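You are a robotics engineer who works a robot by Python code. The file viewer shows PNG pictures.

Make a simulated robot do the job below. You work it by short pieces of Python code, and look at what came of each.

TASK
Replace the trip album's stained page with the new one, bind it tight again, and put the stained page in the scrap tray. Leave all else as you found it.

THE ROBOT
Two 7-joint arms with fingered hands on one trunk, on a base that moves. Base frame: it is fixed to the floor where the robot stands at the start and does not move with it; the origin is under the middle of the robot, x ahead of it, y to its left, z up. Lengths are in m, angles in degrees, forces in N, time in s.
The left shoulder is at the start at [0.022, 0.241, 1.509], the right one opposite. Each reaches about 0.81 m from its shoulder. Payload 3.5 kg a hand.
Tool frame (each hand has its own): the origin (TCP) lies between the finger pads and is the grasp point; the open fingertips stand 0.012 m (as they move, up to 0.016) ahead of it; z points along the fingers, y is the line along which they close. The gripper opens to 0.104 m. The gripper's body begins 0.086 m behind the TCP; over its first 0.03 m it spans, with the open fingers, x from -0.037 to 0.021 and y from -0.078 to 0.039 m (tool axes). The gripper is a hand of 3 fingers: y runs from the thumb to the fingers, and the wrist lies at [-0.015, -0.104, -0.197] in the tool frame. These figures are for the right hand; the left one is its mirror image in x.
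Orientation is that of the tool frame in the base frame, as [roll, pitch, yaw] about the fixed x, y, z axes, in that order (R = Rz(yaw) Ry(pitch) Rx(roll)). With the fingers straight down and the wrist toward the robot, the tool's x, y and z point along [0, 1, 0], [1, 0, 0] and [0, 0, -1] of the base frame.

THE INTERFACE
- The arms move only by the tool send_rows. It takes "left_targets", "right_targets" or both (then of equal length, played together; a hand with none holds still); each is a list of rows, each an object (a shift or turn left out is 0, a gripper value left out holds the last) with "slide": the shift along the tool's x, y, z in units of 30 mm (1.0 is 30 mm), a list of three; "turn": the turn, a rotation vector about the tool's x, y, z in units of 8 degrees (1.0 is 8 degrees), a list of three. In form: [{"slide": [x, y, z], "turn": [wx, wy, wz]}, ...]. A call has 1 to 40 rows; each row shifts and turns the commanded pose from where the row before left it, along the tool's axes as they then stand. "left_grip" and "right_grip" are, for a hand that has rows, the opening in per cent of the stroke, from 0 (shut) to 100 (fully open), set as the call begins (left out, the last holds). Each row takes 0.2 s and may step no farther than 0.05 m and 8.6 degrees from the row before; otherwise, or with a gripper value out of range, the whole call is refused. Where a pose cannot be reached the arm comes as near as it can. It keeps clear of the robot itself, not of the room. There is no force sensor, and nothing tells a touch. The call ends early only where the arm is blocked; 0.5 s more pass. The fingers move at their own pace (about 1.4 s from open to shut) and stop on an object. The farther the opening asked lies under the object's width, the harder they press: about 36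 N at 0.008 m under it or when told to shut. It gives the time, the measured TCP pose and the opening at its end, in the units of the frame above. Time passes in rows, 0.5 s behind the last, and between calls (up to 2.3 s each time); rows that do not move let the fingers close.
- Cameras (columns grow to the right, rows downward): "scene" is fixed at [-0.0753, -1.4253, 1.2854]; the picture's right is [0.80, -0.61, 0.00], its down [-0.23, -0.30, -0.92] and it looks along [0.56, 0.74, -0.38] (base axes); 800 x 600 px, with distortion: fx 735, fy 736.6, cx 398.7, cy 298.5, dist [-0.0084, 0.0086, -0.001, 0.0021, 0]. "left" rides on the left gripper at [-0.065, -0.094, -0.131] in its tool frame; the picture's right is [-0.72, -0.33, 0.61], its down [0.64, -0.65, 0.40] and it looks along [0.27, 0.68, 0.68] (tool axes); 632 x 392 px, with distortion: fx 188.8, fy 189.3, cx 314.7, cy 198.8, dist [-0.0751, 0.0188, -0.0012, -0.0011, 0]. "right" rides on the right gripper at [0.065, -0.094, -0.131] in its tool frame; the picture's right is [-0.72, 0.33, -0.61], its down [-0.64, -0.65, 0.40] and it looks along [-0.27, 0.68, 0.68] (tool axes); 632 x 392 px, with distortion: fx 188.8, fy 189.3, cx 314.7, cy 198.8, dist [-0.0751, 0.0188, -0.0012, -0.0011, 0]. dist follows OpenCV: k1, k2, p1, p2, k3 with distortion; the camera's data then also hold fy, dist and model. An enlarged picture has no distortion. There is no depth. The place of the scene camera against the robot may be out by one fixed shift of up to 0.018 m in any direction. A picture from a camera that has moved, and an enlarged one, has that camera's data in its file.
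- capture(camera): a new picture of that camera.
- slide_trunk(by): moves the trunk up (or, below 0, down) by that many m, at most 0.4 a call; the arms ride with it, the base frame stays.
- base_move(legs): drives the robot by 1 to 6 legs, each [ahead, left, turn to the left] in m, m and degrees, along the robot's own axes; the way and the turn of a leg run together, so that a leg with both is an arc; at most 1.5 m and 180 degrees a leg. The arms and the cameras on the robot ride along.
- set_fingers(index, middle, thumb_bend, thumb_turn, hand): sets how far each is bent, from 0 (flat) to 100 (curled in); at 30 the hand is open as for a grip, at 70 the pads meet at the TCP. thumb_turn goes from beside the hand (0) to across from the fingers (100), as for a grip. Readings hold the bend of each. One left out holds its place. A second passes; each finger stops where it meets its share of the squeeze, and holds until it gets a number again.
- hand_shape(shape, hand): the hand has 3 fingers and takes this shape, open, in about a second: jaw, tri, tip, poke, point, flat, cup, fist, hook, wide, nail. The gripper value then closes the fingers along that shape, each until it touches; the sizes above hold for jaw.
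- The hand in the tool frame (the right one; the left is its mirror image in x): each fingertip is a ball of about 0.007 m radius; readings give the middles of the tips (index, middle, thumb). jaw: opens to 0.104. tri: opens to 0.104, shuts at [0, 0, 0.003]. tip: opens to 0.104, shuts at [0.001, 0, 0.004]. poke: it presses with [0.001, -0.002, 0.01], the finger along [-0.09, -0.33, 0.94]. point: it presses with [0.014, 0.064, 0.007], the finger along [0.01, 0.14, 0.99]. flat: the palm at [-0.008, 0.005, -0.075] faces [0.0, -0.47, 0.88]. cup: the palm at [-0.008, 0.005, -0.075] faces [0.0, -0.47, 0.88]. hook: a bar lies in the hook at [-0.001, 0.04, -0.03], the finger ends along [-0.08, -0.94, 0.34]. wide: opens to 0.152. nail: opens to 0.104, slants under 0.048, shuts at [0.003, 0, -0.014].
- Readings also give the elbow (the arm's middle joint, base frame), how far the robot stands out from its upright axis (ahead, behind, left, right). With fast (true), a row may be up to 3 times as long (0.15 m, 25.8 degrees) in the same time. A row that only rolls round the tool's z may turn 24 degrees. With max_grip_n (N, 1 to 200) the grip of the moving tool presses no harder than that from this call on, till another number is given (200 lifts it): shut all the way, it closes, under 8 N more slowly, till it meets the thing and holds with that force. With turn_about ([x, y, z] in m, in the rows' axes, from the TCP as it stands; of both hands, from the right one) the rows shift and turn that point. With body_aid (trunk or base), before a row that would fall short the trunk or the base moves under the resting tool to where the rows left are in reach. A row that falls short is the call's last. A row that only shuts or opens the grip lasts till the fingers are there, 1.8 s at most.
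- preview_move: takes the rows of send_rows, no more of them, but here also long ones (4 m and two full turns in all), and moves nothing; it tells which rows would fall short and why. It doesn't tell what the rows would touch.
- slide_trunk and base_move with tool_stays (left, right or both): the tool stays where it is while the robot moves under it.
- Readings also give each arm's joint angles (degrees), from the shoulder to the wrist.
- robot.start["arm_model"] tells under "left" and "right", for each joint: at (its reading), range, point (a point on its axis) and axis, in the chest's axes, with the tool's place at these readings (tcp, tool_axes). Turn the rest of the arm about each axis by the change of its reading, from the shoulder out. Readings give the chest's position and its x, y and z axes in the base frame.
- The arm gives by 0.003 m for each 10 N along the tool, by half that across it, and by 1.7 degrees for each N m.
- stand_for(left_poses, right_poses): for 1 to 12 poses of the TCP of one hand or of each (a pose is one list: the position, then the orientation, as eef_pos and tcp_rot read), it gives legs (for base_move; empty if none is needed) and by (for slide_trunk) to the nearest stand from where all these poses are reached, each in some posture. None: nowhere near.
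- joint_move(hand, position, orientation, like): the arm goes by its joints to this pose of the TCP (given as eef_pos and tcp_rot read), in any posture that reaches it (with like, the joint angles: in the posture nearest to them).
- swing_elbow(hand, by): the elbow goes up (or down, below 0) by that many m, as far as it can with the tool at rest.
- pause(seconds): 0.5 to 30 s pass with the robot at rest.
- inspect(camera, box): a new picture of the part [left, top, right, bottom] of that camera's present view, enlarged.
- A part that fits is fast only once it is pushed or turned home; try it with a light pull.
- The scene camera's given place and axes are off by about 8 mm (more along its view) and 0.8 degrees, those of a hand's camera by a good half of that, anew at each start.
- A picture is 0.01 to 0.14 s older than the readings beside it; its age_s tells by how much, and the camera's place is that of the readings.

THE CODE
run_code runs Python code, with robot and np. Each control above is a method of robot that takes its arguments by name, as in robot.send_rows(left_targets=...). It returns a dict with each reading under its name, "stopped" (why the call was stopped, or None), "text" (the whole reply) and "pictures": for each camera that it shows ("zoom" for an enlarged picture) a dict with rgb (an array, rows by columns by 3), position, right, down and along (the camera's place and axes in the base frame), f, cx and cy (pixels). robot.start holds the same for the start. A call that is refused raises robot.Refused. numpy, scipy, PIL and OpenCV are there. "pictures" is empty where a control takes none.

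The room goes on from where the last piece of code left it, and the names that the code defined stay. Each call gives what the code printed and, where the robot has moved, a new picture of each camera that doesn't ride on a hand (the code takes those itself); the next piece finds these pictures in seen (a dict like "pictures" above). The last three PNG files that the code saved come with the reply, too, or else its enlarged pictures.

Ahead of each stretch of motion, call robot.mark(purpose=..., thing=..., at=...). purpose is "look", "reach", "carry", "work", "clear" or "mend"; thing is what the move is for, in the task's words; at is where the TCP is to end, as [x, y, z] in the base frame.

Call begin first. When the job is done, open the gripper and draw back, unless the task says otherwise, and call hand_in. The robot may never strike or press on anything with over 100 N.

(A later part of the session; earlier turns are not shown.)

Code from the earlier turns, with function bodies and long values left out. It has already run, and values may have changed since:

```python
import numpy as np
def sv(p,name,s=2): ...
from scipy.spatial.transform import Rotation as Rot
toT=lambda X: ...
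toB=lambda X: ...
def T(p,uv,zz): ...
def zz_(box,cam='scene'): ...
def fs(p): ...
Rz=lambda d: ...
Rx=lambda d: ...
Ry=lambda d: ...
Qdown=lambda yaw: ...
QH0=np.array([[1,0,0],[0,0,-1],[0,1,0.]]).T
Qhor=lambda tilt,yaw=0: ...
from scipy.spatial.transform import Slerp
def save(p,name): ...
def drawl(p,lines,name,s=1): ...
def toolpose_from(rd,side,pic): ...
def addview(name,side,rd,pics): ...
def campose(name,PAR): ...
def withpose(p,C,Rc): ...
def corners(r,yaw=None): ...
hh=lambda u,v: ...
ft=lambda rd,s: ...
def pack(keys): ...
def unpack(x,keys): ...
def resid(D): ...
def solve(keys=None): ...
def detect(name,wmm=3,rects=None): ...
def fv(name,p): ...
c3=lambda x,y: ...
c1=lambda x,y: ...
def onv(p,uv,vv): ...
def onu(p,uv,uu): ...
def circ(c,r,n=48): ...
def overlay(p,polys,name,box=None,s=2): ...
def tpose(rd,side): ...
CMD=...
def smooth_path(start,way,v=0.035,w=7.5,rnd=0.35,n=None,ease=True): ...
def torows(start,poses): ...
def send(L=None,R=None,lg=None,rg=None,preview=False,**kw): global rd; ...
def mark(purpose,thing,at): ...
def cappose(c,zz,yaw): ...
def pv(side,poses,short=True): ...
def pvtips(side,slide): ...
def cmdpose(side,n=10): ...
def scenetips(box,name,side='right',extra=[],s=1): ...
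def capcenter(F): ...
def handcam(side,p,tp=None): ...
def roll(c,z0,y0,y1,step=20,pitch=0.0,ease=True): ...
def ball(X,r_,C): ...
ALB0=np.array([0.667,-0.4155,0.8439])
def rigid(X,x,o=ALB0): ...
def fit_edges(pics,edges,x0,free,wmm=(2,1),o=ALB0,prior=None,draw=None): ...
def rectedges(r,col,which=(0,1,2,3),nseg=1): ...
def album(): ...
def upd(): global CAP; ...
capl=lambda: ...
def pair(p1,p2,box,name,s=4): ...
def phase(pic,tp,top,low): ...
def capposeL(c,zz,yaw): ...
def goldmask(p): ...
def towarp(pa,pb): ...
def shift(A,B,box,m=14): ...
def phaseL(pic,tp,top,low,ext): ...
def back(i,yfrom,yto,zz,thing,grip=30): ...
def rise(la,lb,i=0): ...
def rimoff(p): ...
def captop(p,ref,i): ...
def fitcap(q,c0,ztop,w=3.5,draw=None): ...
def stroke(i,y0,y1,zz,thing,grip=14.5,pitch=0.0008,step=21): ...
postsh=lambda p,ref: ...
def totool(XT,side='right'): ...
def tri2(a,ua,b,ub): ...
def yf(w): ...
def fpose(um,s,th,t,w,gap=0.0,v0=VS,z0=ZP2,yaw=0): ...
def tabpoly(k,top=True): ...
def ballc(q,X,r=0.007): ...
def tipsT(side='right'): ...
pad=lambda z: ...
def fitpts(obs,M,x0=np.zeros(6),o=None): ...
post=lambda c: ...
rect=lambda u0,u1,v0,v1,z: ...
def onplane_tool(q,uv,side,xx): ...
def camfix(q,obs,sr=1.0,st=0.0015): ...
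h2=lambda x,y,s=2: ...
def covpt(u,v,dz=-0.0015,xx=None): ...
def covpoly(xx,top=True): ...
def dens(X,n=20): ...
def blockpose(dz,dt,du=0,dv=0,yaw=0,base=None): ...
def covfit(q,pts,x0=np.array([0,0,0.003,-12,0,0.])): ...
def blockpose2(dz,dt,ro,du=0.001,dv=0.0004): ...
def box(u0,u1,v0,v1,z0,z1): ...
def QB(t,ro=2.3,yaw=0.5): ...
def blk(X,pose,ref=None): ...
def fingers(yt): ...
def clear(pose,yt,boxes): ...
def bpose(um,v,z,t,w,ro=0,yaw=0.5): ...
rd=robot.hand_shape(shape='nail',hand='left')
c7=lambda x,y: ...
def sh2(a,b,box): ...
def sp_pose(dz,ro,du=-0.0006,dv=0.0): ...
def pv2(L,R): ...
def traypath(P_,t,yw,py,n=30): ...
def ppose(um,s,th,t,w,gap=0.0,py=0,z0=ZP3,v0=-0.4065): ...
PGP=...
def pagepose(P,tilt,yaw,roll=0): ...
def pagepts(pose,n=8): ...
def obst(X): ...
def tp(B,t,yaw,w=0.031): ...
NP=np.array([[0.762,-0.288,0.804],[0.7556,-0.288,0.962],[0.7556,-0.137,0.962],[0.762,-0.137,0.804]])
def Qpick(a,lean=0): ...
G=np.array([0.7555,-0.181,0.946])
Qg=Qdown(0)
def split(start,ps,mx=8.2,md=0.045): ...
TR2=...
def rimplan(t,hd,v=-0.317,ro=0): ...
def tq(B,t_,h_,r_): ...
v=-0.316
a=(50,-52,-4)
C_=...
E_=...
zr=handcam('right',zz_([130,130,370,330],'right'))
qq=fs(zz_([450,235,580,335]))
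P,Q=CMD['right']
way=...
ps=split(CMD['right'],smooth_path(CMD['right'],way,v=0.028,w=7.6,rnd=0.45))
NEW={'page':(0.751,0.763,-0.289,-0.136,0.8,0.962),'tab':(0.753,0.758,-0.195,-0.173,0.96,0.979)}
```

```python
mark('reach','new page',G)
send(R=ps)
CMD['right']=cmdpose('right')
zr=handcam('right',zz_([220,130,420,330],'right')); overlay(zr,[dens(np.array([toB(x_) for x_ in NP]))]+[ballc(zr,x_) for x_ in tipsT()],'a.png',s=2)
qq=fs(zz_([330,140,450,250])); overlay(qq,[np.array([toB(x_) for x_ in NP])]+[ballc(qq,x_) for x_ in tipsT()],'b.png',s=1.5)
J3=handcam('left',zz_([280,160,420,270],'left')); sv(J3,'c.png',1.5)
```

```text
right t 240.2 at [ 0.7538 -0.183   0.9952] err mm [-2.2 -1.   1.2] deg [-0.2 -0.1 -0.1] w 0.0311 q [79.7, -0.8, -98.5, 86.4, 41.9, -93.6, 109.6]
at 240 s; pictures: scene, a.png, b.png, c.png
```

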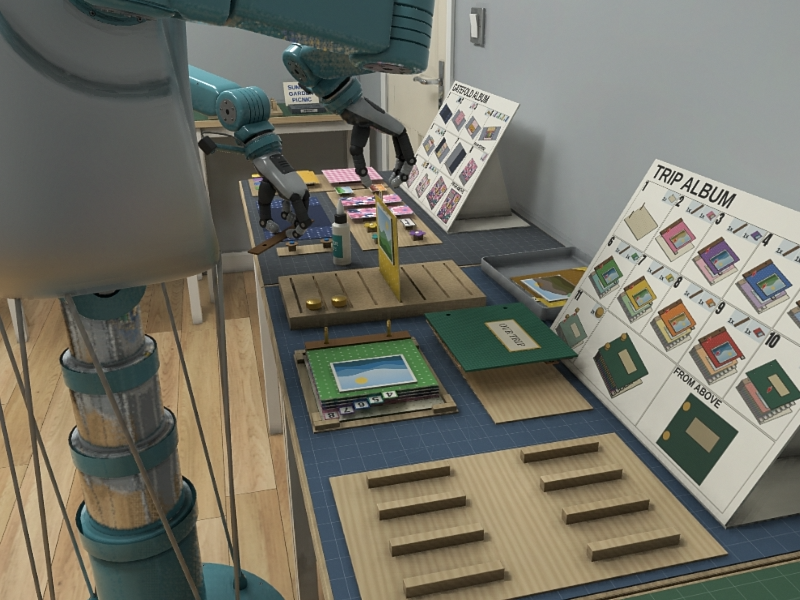

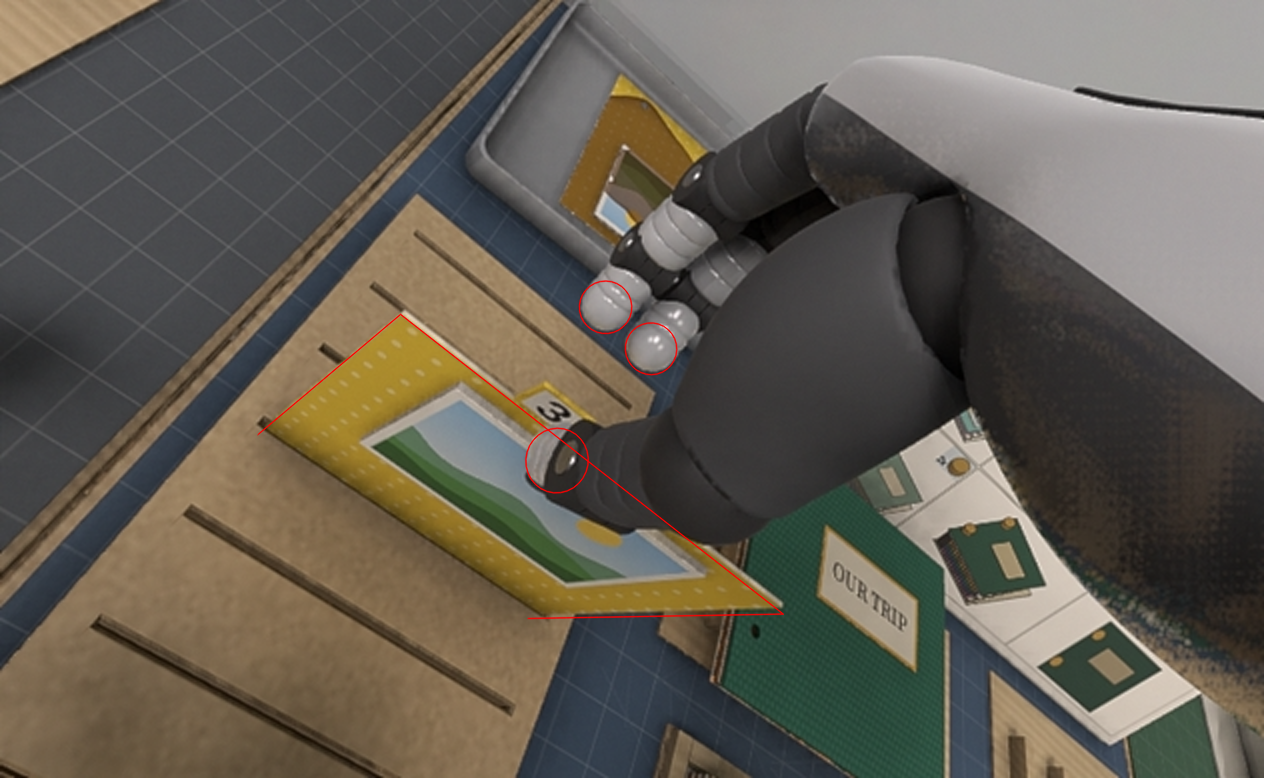

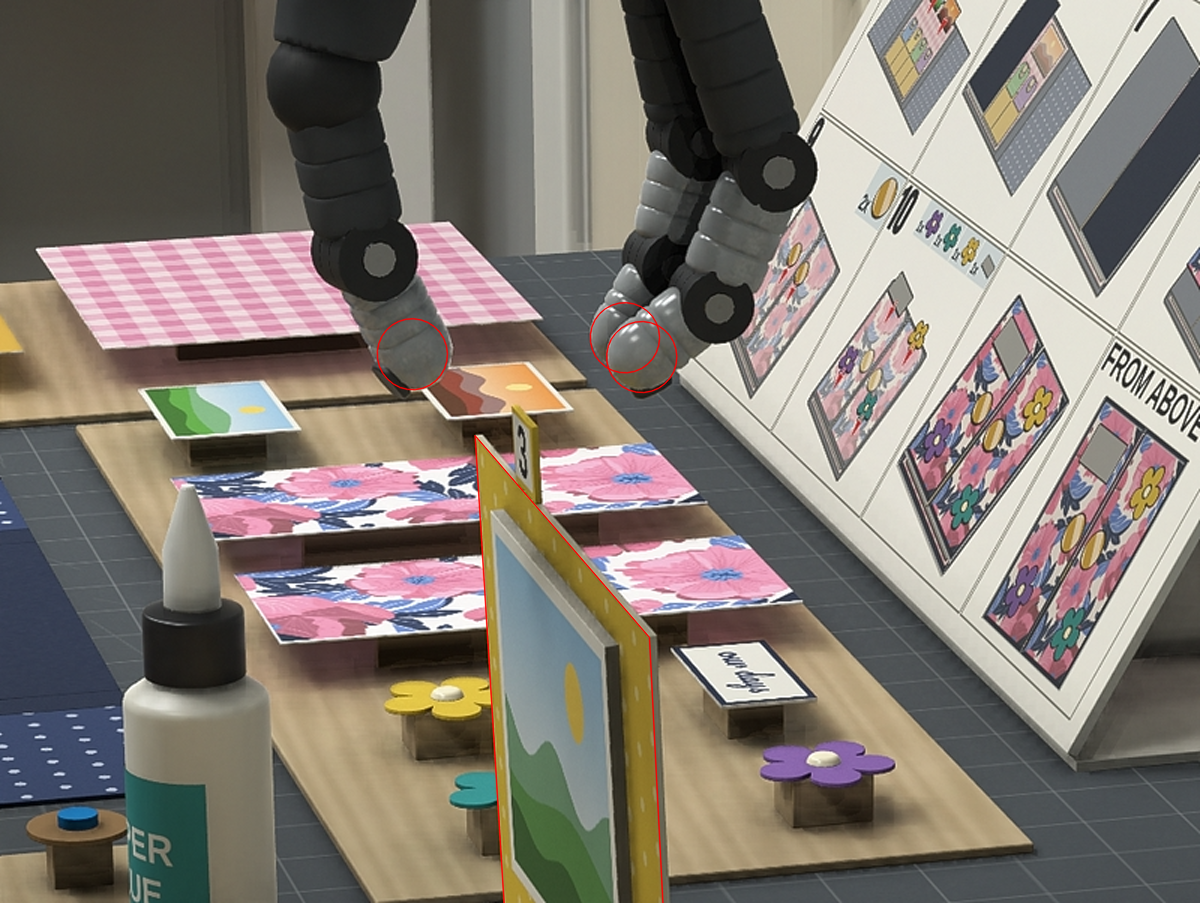

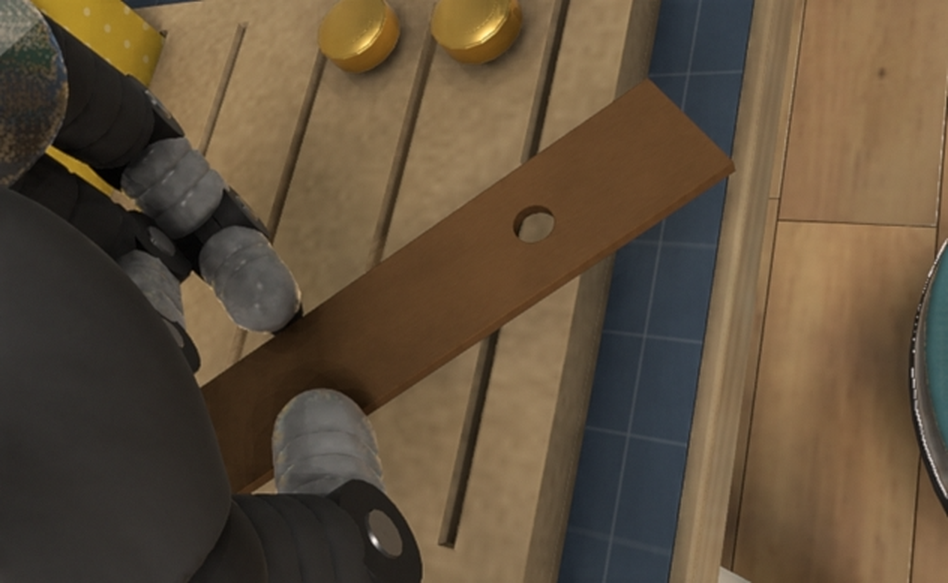

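```python
Qg=Ry(-2.4)@Qdown(0); G=np.array([0.756,-0.181,0.946])
ps=smooth_path(CMD['right'],[(G,Qg)],v=0.011,w=3)
mark('reach','new page',G)
send(R=ps)
send(R=[(G,Qg)],rg=0,max_grip_n=12)
print(rd['right_fingertips'],rd['right_bend'])
qq0=fs(zz_([330,170,450,310]))
up=-Qg[:,2]
mark('carry','new page',G+up*0.03)
send(R=[(G+up*d,Qg) for d in (0.003,0.010,0.019,0.027,0.032)])
CMD['right']=cmdpose('right')
zr=handcam('right',zz_([200,130,420,330],'right')); sv(zr,'a.png',2)
qq=fs(zz_([320,170,460,310])); sv(qq,'b.png',1.5); sv(qq0,'c.png',1.2)
```

```text
right t 241.8 at [ 0.7574 -0.1808  0.9455] err mm [ 1.4  0.2 -0.5] deg [-0.2 -0.1 -0.1] w 0.0311 q [71.5, -2.4, -99.7, 80.7, 32.1, -91.0, 109.3]
right t 243.8 at [ 0.7572 -0.181   0.9452] err mm [ 1.2  0.  -0.8] deg [-0.2 -0.1 -0.1] w 0.0021 q [71.5, -2.4, -99.7, 80.7, 32.0, -91.0, 109.4]
[[0.0059, 0.0041, 0.003], [-0.01, 0.0048, 0.0045], [0.0, -0.0099, 0.0021]] [71.0, 70.0, 67.0, 100.0]
right t 245.2 at [ 0.7536 -0.1804  0.9783] err mm [-1.1  0.6  0.3] deg [-0.2 -0.1 -0.1] w 0.0017 q [72.7, -1.4, -95.2, 84.9, 32.4, -96.0, 107.1]
at 245 s; pictures: scene, a.png, b.png, c.png
```

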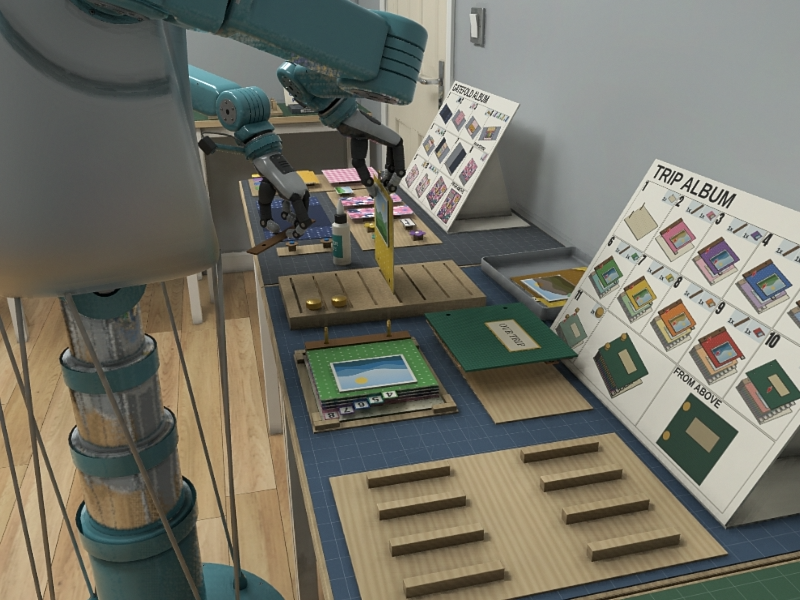

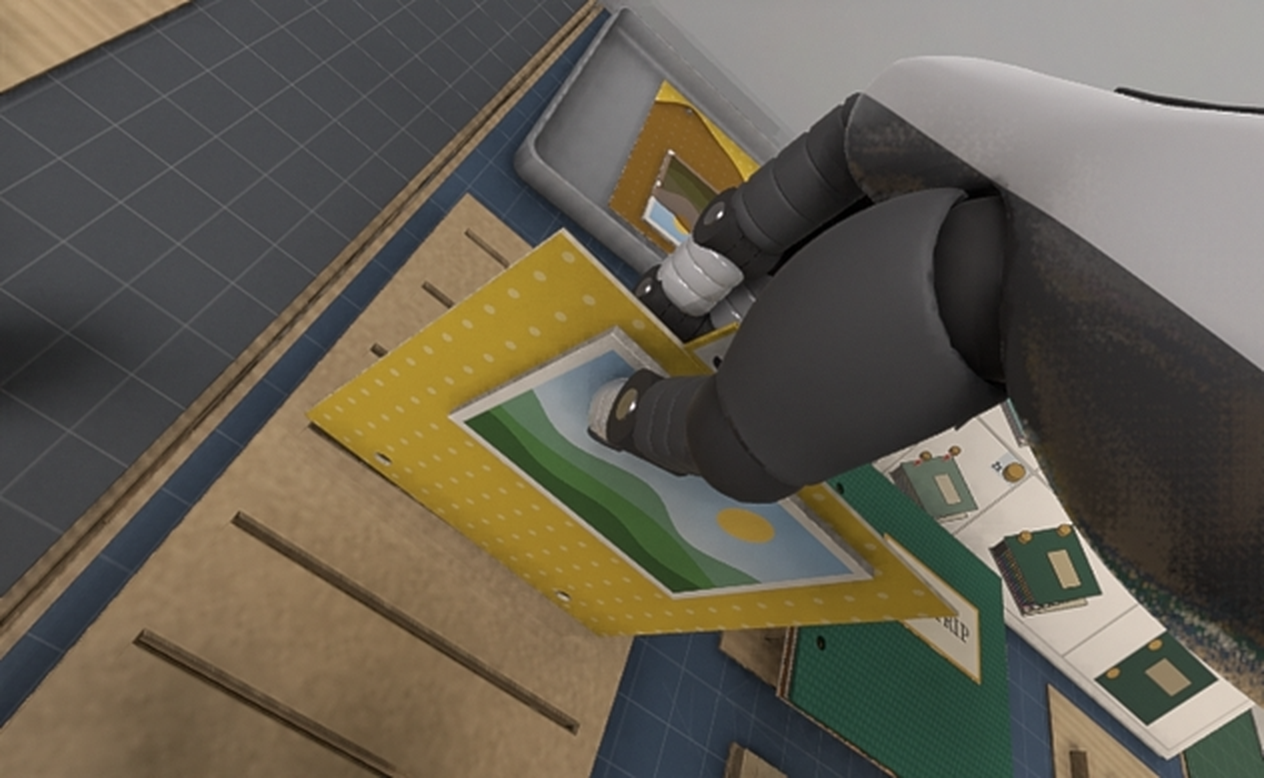

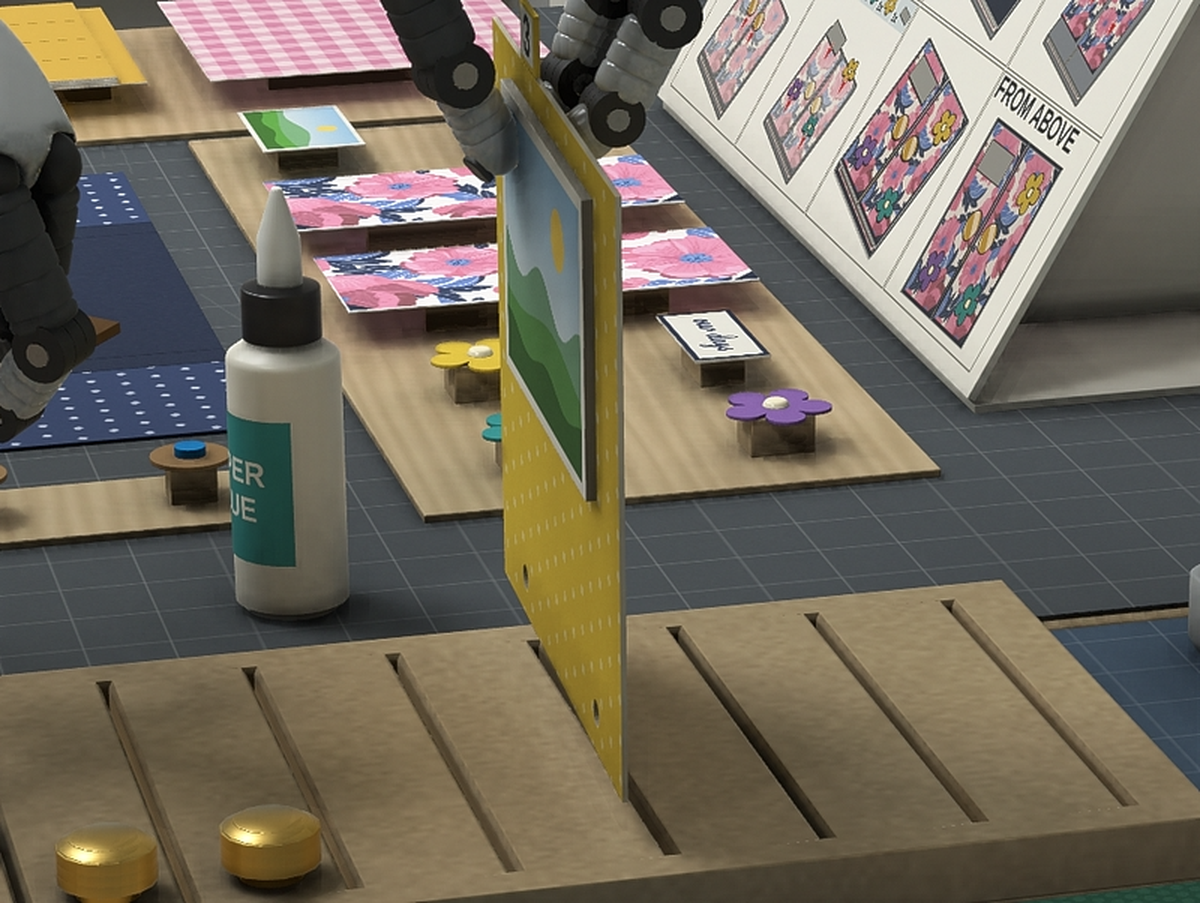

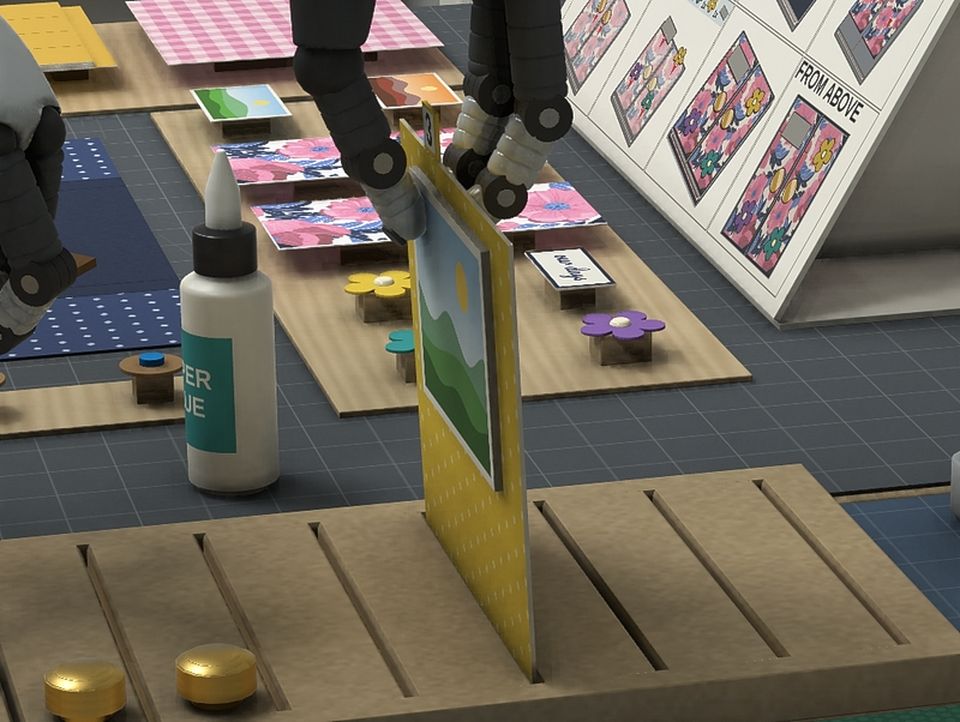

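```python
import inspect as _i
print(QH0, ALB0, CMD)
sc=robot.capture(camera='scene')['pictures']['scene']; sv(sc,'a.png',1.5)
```

```text
[[ 1.  0.  0.]
 [ 0.  0.  1.]
 [ 0. -1.  0.]] [ 0.667  -0.4155  0.8439] {'left': (array([ 0.592 , -0.1545,  0.9005]), array([[ 0.7078,  0.6996, -0.0978],
       [ 0.7038, -0.7103,  0.0123],
       [-0.0609, -0.0775, -0.9951]])), 'right': (array([ 0.7542, -0.1808,  0.9776]), array([[ 0.0035,  0.9991,  0.0411],
       [ 1.    , -0.0035,  0.001 ],
       [ 0.0011,  0.0411, -0.9992]]))}
at 245 s; pictures: a.png
```

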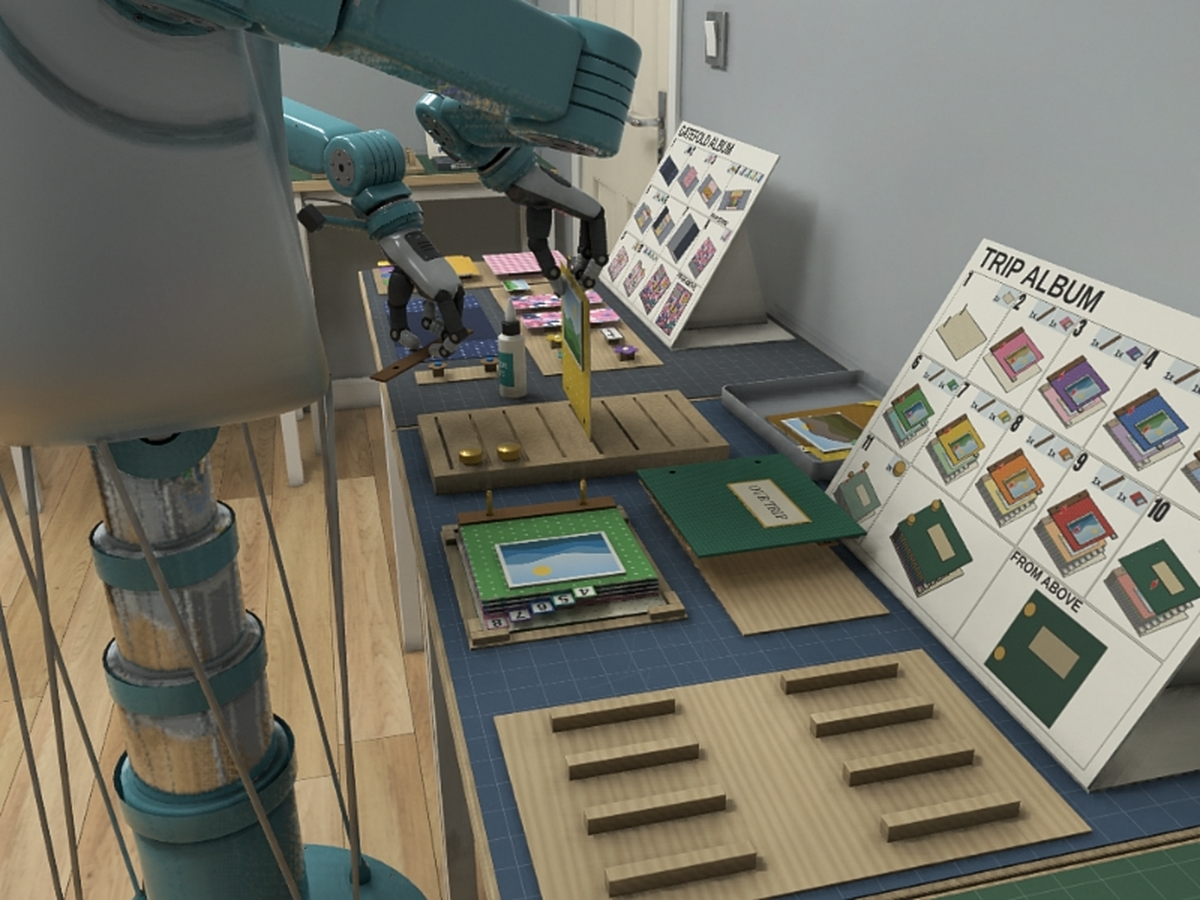

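```python
sv(zr,'a.png',2); sv(qq,'b.png',2)
print(zr['rgb'].shape,qq['rgb'].shape, zr['position'], toT(zr['position']))
rc=robot.capture(camera='right')['pictures']['right']; sv(rc,'c.png',2)
```

```text
(389, 632, 3) (602, 800, 3) [ 0.5498 -0.3699  1.1034] [ 0.6519 -0.1185  1.1034]
at 245 s; pictures: a.png, b.png, c.png
```

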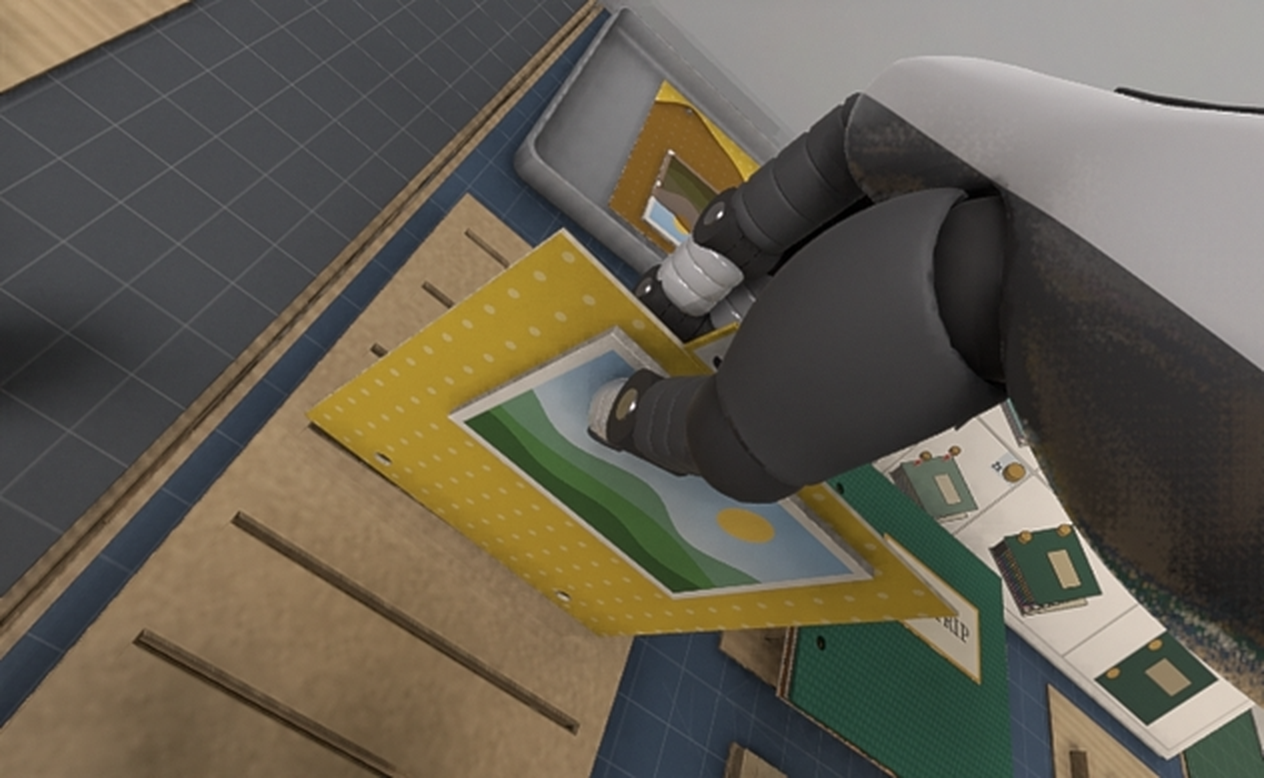

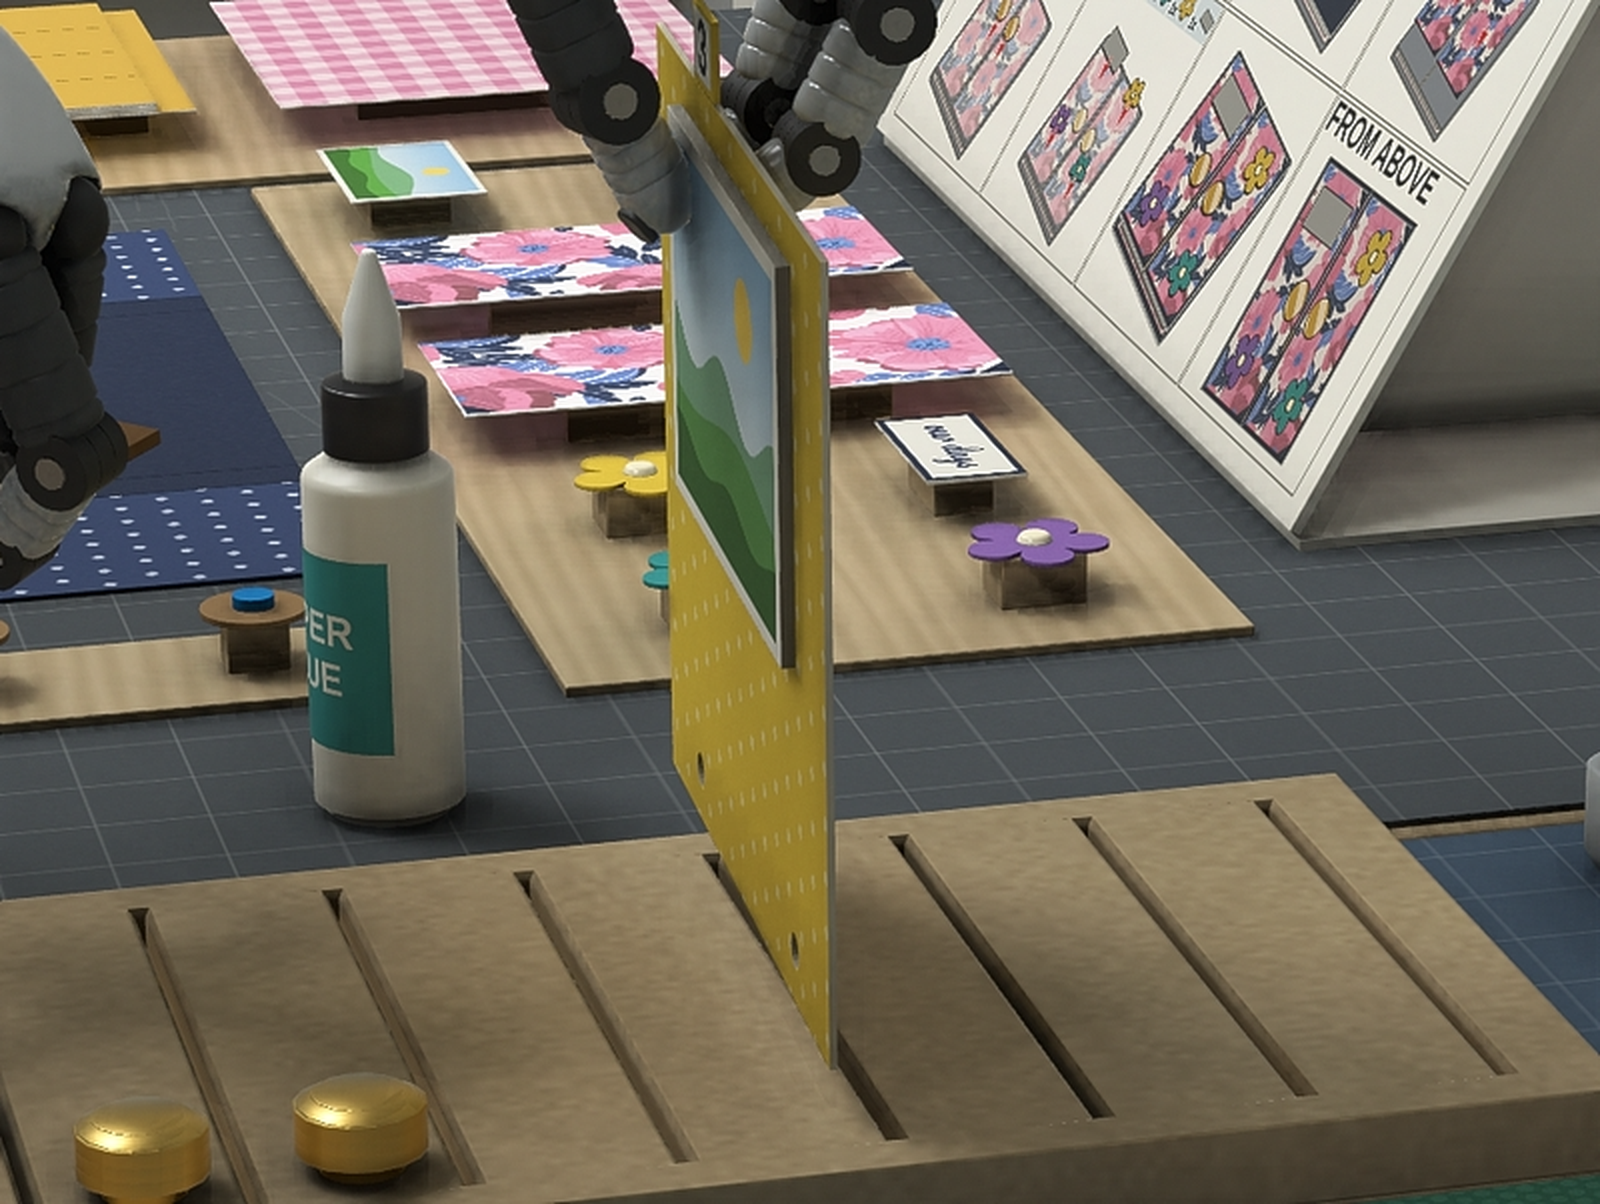

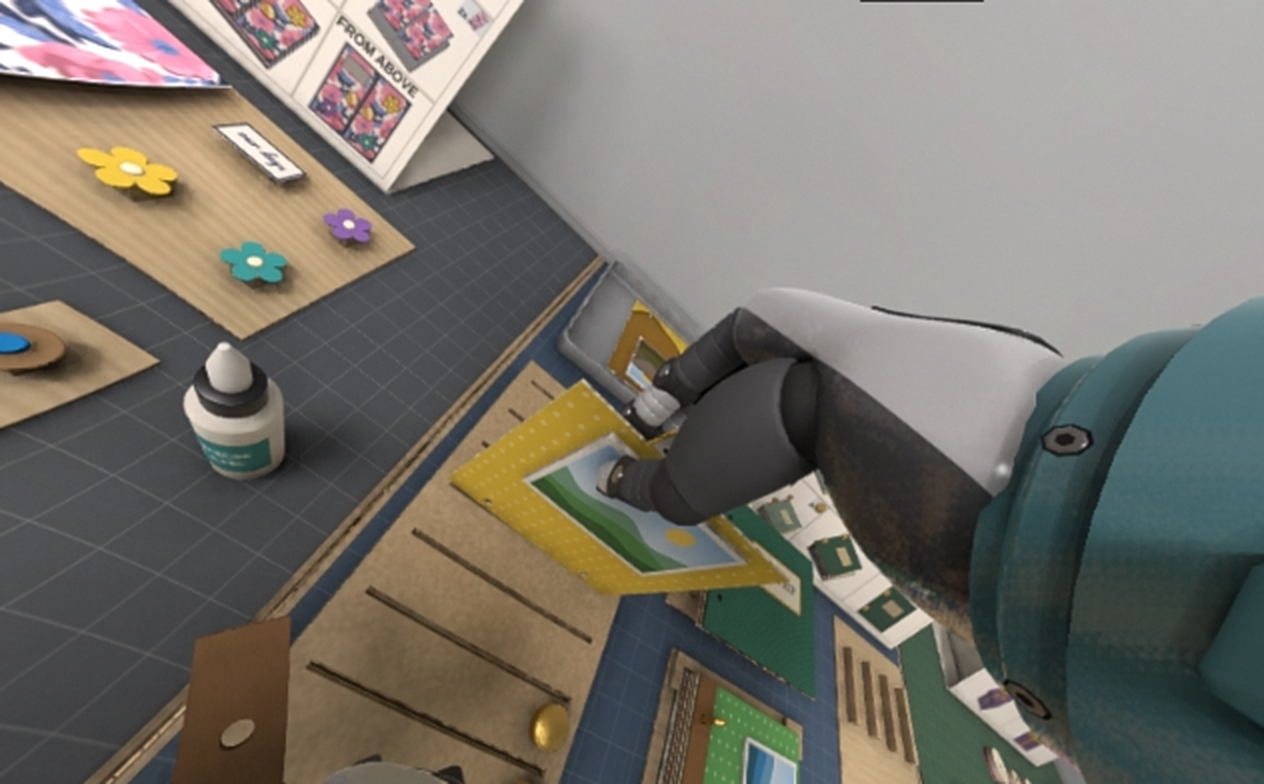

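```python
hz=handcam('right',zr); sq=fs(qq)
oh={'sf':(306,413),'ff':(562,229),'fn':(957,614),'sn':(598,635),'hf':(384,459),'hn':(563,596)}
os_={'ff':(659,24),'fn':(826,260),'sn':(833,1068),'sf':(673,767),'hf':(700,766),'hn':(795,947)}
Pc,Qc=CMD['right']
R0=Qc@Qhor(0).T
x0=np.r_[Pc+R0@(ALB0-np.array([0.6985,-0.54,0.83]))-ALB0,np.degrees(Rot.from_matrix(R0).as_rotvec())]
def intool(x,tp):
    Rr=Rot.from_rotvec(np.radians(x[3:])).as_matrix()
    d={k:tp[1].T@(rigid(np.array([PGP[k]]),x)[0]-tp[0]) for k in PGP}
    return d,tp[1].T@Rr
for name,obs in [('hand',[(hz,h2(*uv),k) for k,uv in oh.items()]),('scene',[(sq,h2(*uv),k) for k,uv in os_.items()]),('both',[(hz,h2(*uv),k) for k,uv in oh.items()]+[(sq,h2(*uv),k) for k,uv in os_.items()])]:
    xx,r=fitpts(obs,PGP,x0); d,Rt=intool(xx,CMD['right'])
    print(name,r); print({k:v.round(4) for k,v in d.items()}); print(Rot.from_matrix(Qhor(0)@Rt).as_euler('xyz',degrees=True))
print(rd['right_width'],ft(rd,'right'),totool(rd,'right') if 0 else '')
```

```text
hand [-0.6  0.1  0.1  0.1 -0.3  0.   0.6  0.8  0.1 -0.6  0.3 -0.4]
{'sn': array([-0.0995, -0.008 ,  0.145 ]), 'sf': array([ 0.0502, -0.0045,  0.1364]), 'fn': array([-0.1086, -0.0027, -0.0121]), 'ff': array([ 0.0411,  0.0008, -0.0207]), 'ta': array([-0.0152,  0.0001, -0.0335]), 'tb': array([ 0.0029,  0.0005, -0.0345]), 'hn': array([-0.0702, -0.0069,  0.1322]), 'hf': array([ 0.0196, -0.0048,  0.1271])}
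[ 1.9458  1.339  -3.2725]
scene [-0.2  0.2  0.1 -0.3 -0.7 -0.4 -0.3 -1.6  0.4  1.5  0.7  0.6]
{'sn': array([-0.1007, -0.0077,  0.1444]), 'sf': array([ 0.0491, -0.0051,  0.137 ]), 'fn': array([-0.1085, -0.0024, -0.0129]), 'ff': array([ 0.0413,  0.0002, -0.0202]), 'ta': array([-0.0149, -0.0002, -0.0335]), 'tb': array([ 0.0033,  0.0001, -0.0343]), 'hn': array([-0.0713, -0.0068,  0.1318]), 'hf': array([ 0.0186, -0.0052,  0.1274])}
[ 1.9281  0.9781 -2.7988]
both [-0.5  0.9 -1.4  0.6 -0.1 -0.7  1.4  0.6  0.3 -0.1  0.9 -0.4  0.4 -0.2 -0.1  0.7 -1.1 -0.2  0.1 -2.6  0.7  0.9  0.5  0.7]
{'sn': array([-0.1   , -0.0077,  0.1447]), 'sf': array([ 0.0497, -0.0048,  0.1369]), 'fn': array([-0.1083, -0.0024, -0.0125]), 'ff': array([ 0.0414,  0.0005, -0.0203]), 'ta': array([-0.0148, -0.0001, -0.0334]), 'tb': array([ 0.0033,  0.0003, -0.0343]), 'hn': array([-0.0707, -0.0067,  0.1321]), 'hf': array([ 0.0192, -0.005 ,  0.1274])}
[ 1.9058  1.1028 -2.9933]
0.0017 [[ 0.0059  0.0041  0.003 ]
 [-0.0104  0.0043  0.0035]
 [ 0.     -0.0099  0.0021]]
at 245 s; pictures: none, as the robot has not moved
```

```python
xx,r=fitpts([(hz,h2(*uv),k) for k,uv in oh.items()]+[(sq,h2(*uv),k) for k,uv in os_.items()],PGP,x0)
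dN,RtN=intool(xx,CMD['right'])
HM=(dN['hn']+dN['hf'])/2
PAGE_T=np.array([dN[k] for k in ('sn','sf','ff','fn')])
def npose(H,th,yaw=0,roll=0):
    Q=Rz(yaw)@Rx(-th)@Ry(roll)@RtN.T; return np.array(H,float)-Q@HM,Q
def obst2(X):
    d={}
    bx=lambda b:np.linalg.norm(np.maximum(0,np.maximum(np.array(b[0::2])-X,X-np.array(b[1::2]))),axis=1).min()
    d['blk']=bx((0.77,0.933,-0.57,-0.383,0.8,0.843)); d['post']=bx((0.618,0.715,-0.422,-0.415,0.8,0.853)); d['rack']=bx((0.58,0.903,-0.305,-0.122,0.8,0.822))
    d['caps']=bx((0.608,0.676,-0.293,-0.266,0.8,0.84)); d['left']=bx((0.52,0.665,-0.225,-0.08,0.88,1.1))
    return {k:int(v*1e3) for k,v in d.items() if v<0.06}
H0=Pc+Qc@HM; print(H0)
PRE=npose((0.666,-0.440,0.875),14)
sl=Slerp([0,1],Rot.from_matrix([Qc,PRE[1]]))
def bez(pts,t):
    pts=[np.array(p_,float) for p_ in pts]
    while len(pts)>1: pts=[a_*(1-t)+b_*t for a_,b_ in zip(pts[:-1],pts[1:])]
    return pts[0]
N=20; wt=np.ones(N); wt[0]=wt[-1]=.4; wt[1]=wt[-2]=.8; ts=np.cumsum(wt)/wt.sum()
path=[]
for t_ in ts:
    Hh=bez([H0,H0+[0,-0.04,0.07],(0.69,-0.38,0.93),(0.666,-0.440,0.875)],t_); Qh=sl(min(t_,1)).as_matrix(); path.append((Hh-Qh@HM,Qh))
for p_ in path: print(p_[0].round(3),obst2(pagepts(p_)))
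print(pv('right',path))
print(max(np.linalg.norm(a_[0]-b_[0]) for a_,b_ in zip(path[:-1],path[1:])),max(np.degrees(Rot.from_matrix(a_[1].T@b_[1]).magnitude()) for a_,b_ in zip(path[:-1],path[1:])))
```

```text
[ 0.7536 -0.2063  0.8477]
[ 0.758 -0.186  0.983] {'rack': 13}
[ 0.764 -0.199  0.992] {'rack': 19}
[ 0.771 -0.216  1.001] {'rack': 25}
[ 0.776 -0.235  1.008] {'rack': 31, 'caps': 54}
[ 0.779 -0.256  1.014] {'rack': 37, 'caps': 49}
[ 0.781 -0.278  1.018] {'rack': 44, 'caps': 47}
[ 0.782 -0.301  1.019] {'rack': 51, 'caps': 49}
[ 0.781 -0.325  1.019] {'rack': 58, 'caps': 52}
[ 0.779 -0.349  1.017] {'caps': 58}
[ 0.775 -0.373  1.013] {'post': 59}
[ 0.771 -0.398  1.008] {'post': 52}
[ 0.765 -0.422  1.   ] {'post': 47}
[ 0.758 -0.446  0.991] {'post': 40}
[ 0.75  -0.468  0.981] {'post': 35}
[ 0.741 -0.49   0.969] {'post': 31}
[ 0.732 -0.511  0.956] {'post': 30}
[ 0.722 -0.53   0.941] {'blk': 57, 'post': 28}
[ 0.711 -0.547  0.925] {'blk': 50, 'post': 24}
[ 0.703 -0.559  0.912] {'blk': 44, 'post': 22}
[ 0.699 -0.565  0.905] {'blk': 41, 'post': 20}
every row is in reach
0.02630965577007222 5.983349504388071
at 245 s; pictures: scene
```

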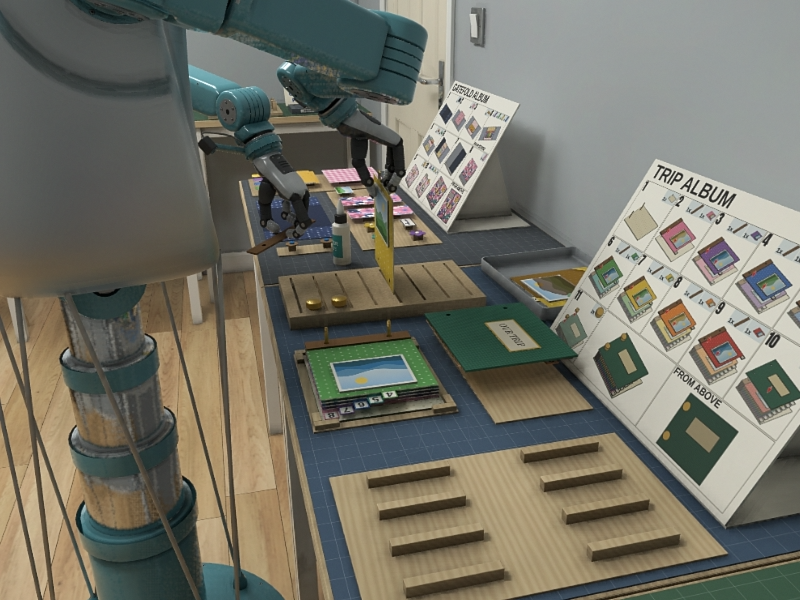

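```python
refS=zz_([300,300,420,390]); refL=zz_([320,30,426,96],'left')
sv(refS,'a.png',1.5); sv(refL,'b.png',2)
mark('carry','new page',PRE[0])
send(R=path,rg=0,max_grip_n=22)
zr=zz_([200,130,420,330],'right'); sv(zr,'c.png',2)
```

```text
right t 249.7 at [ 0.698  -0.5652  0.9047] err mm [-0.6 -0.5 -0.4] deg [-0.2 -0.2  0.2] w 0.0 q [15.7, 84.2, -63.8, 109.4, 117.5, -26.7, 92.9]
at 250 s; pictures: scene, a.png, b.png, c.png
```

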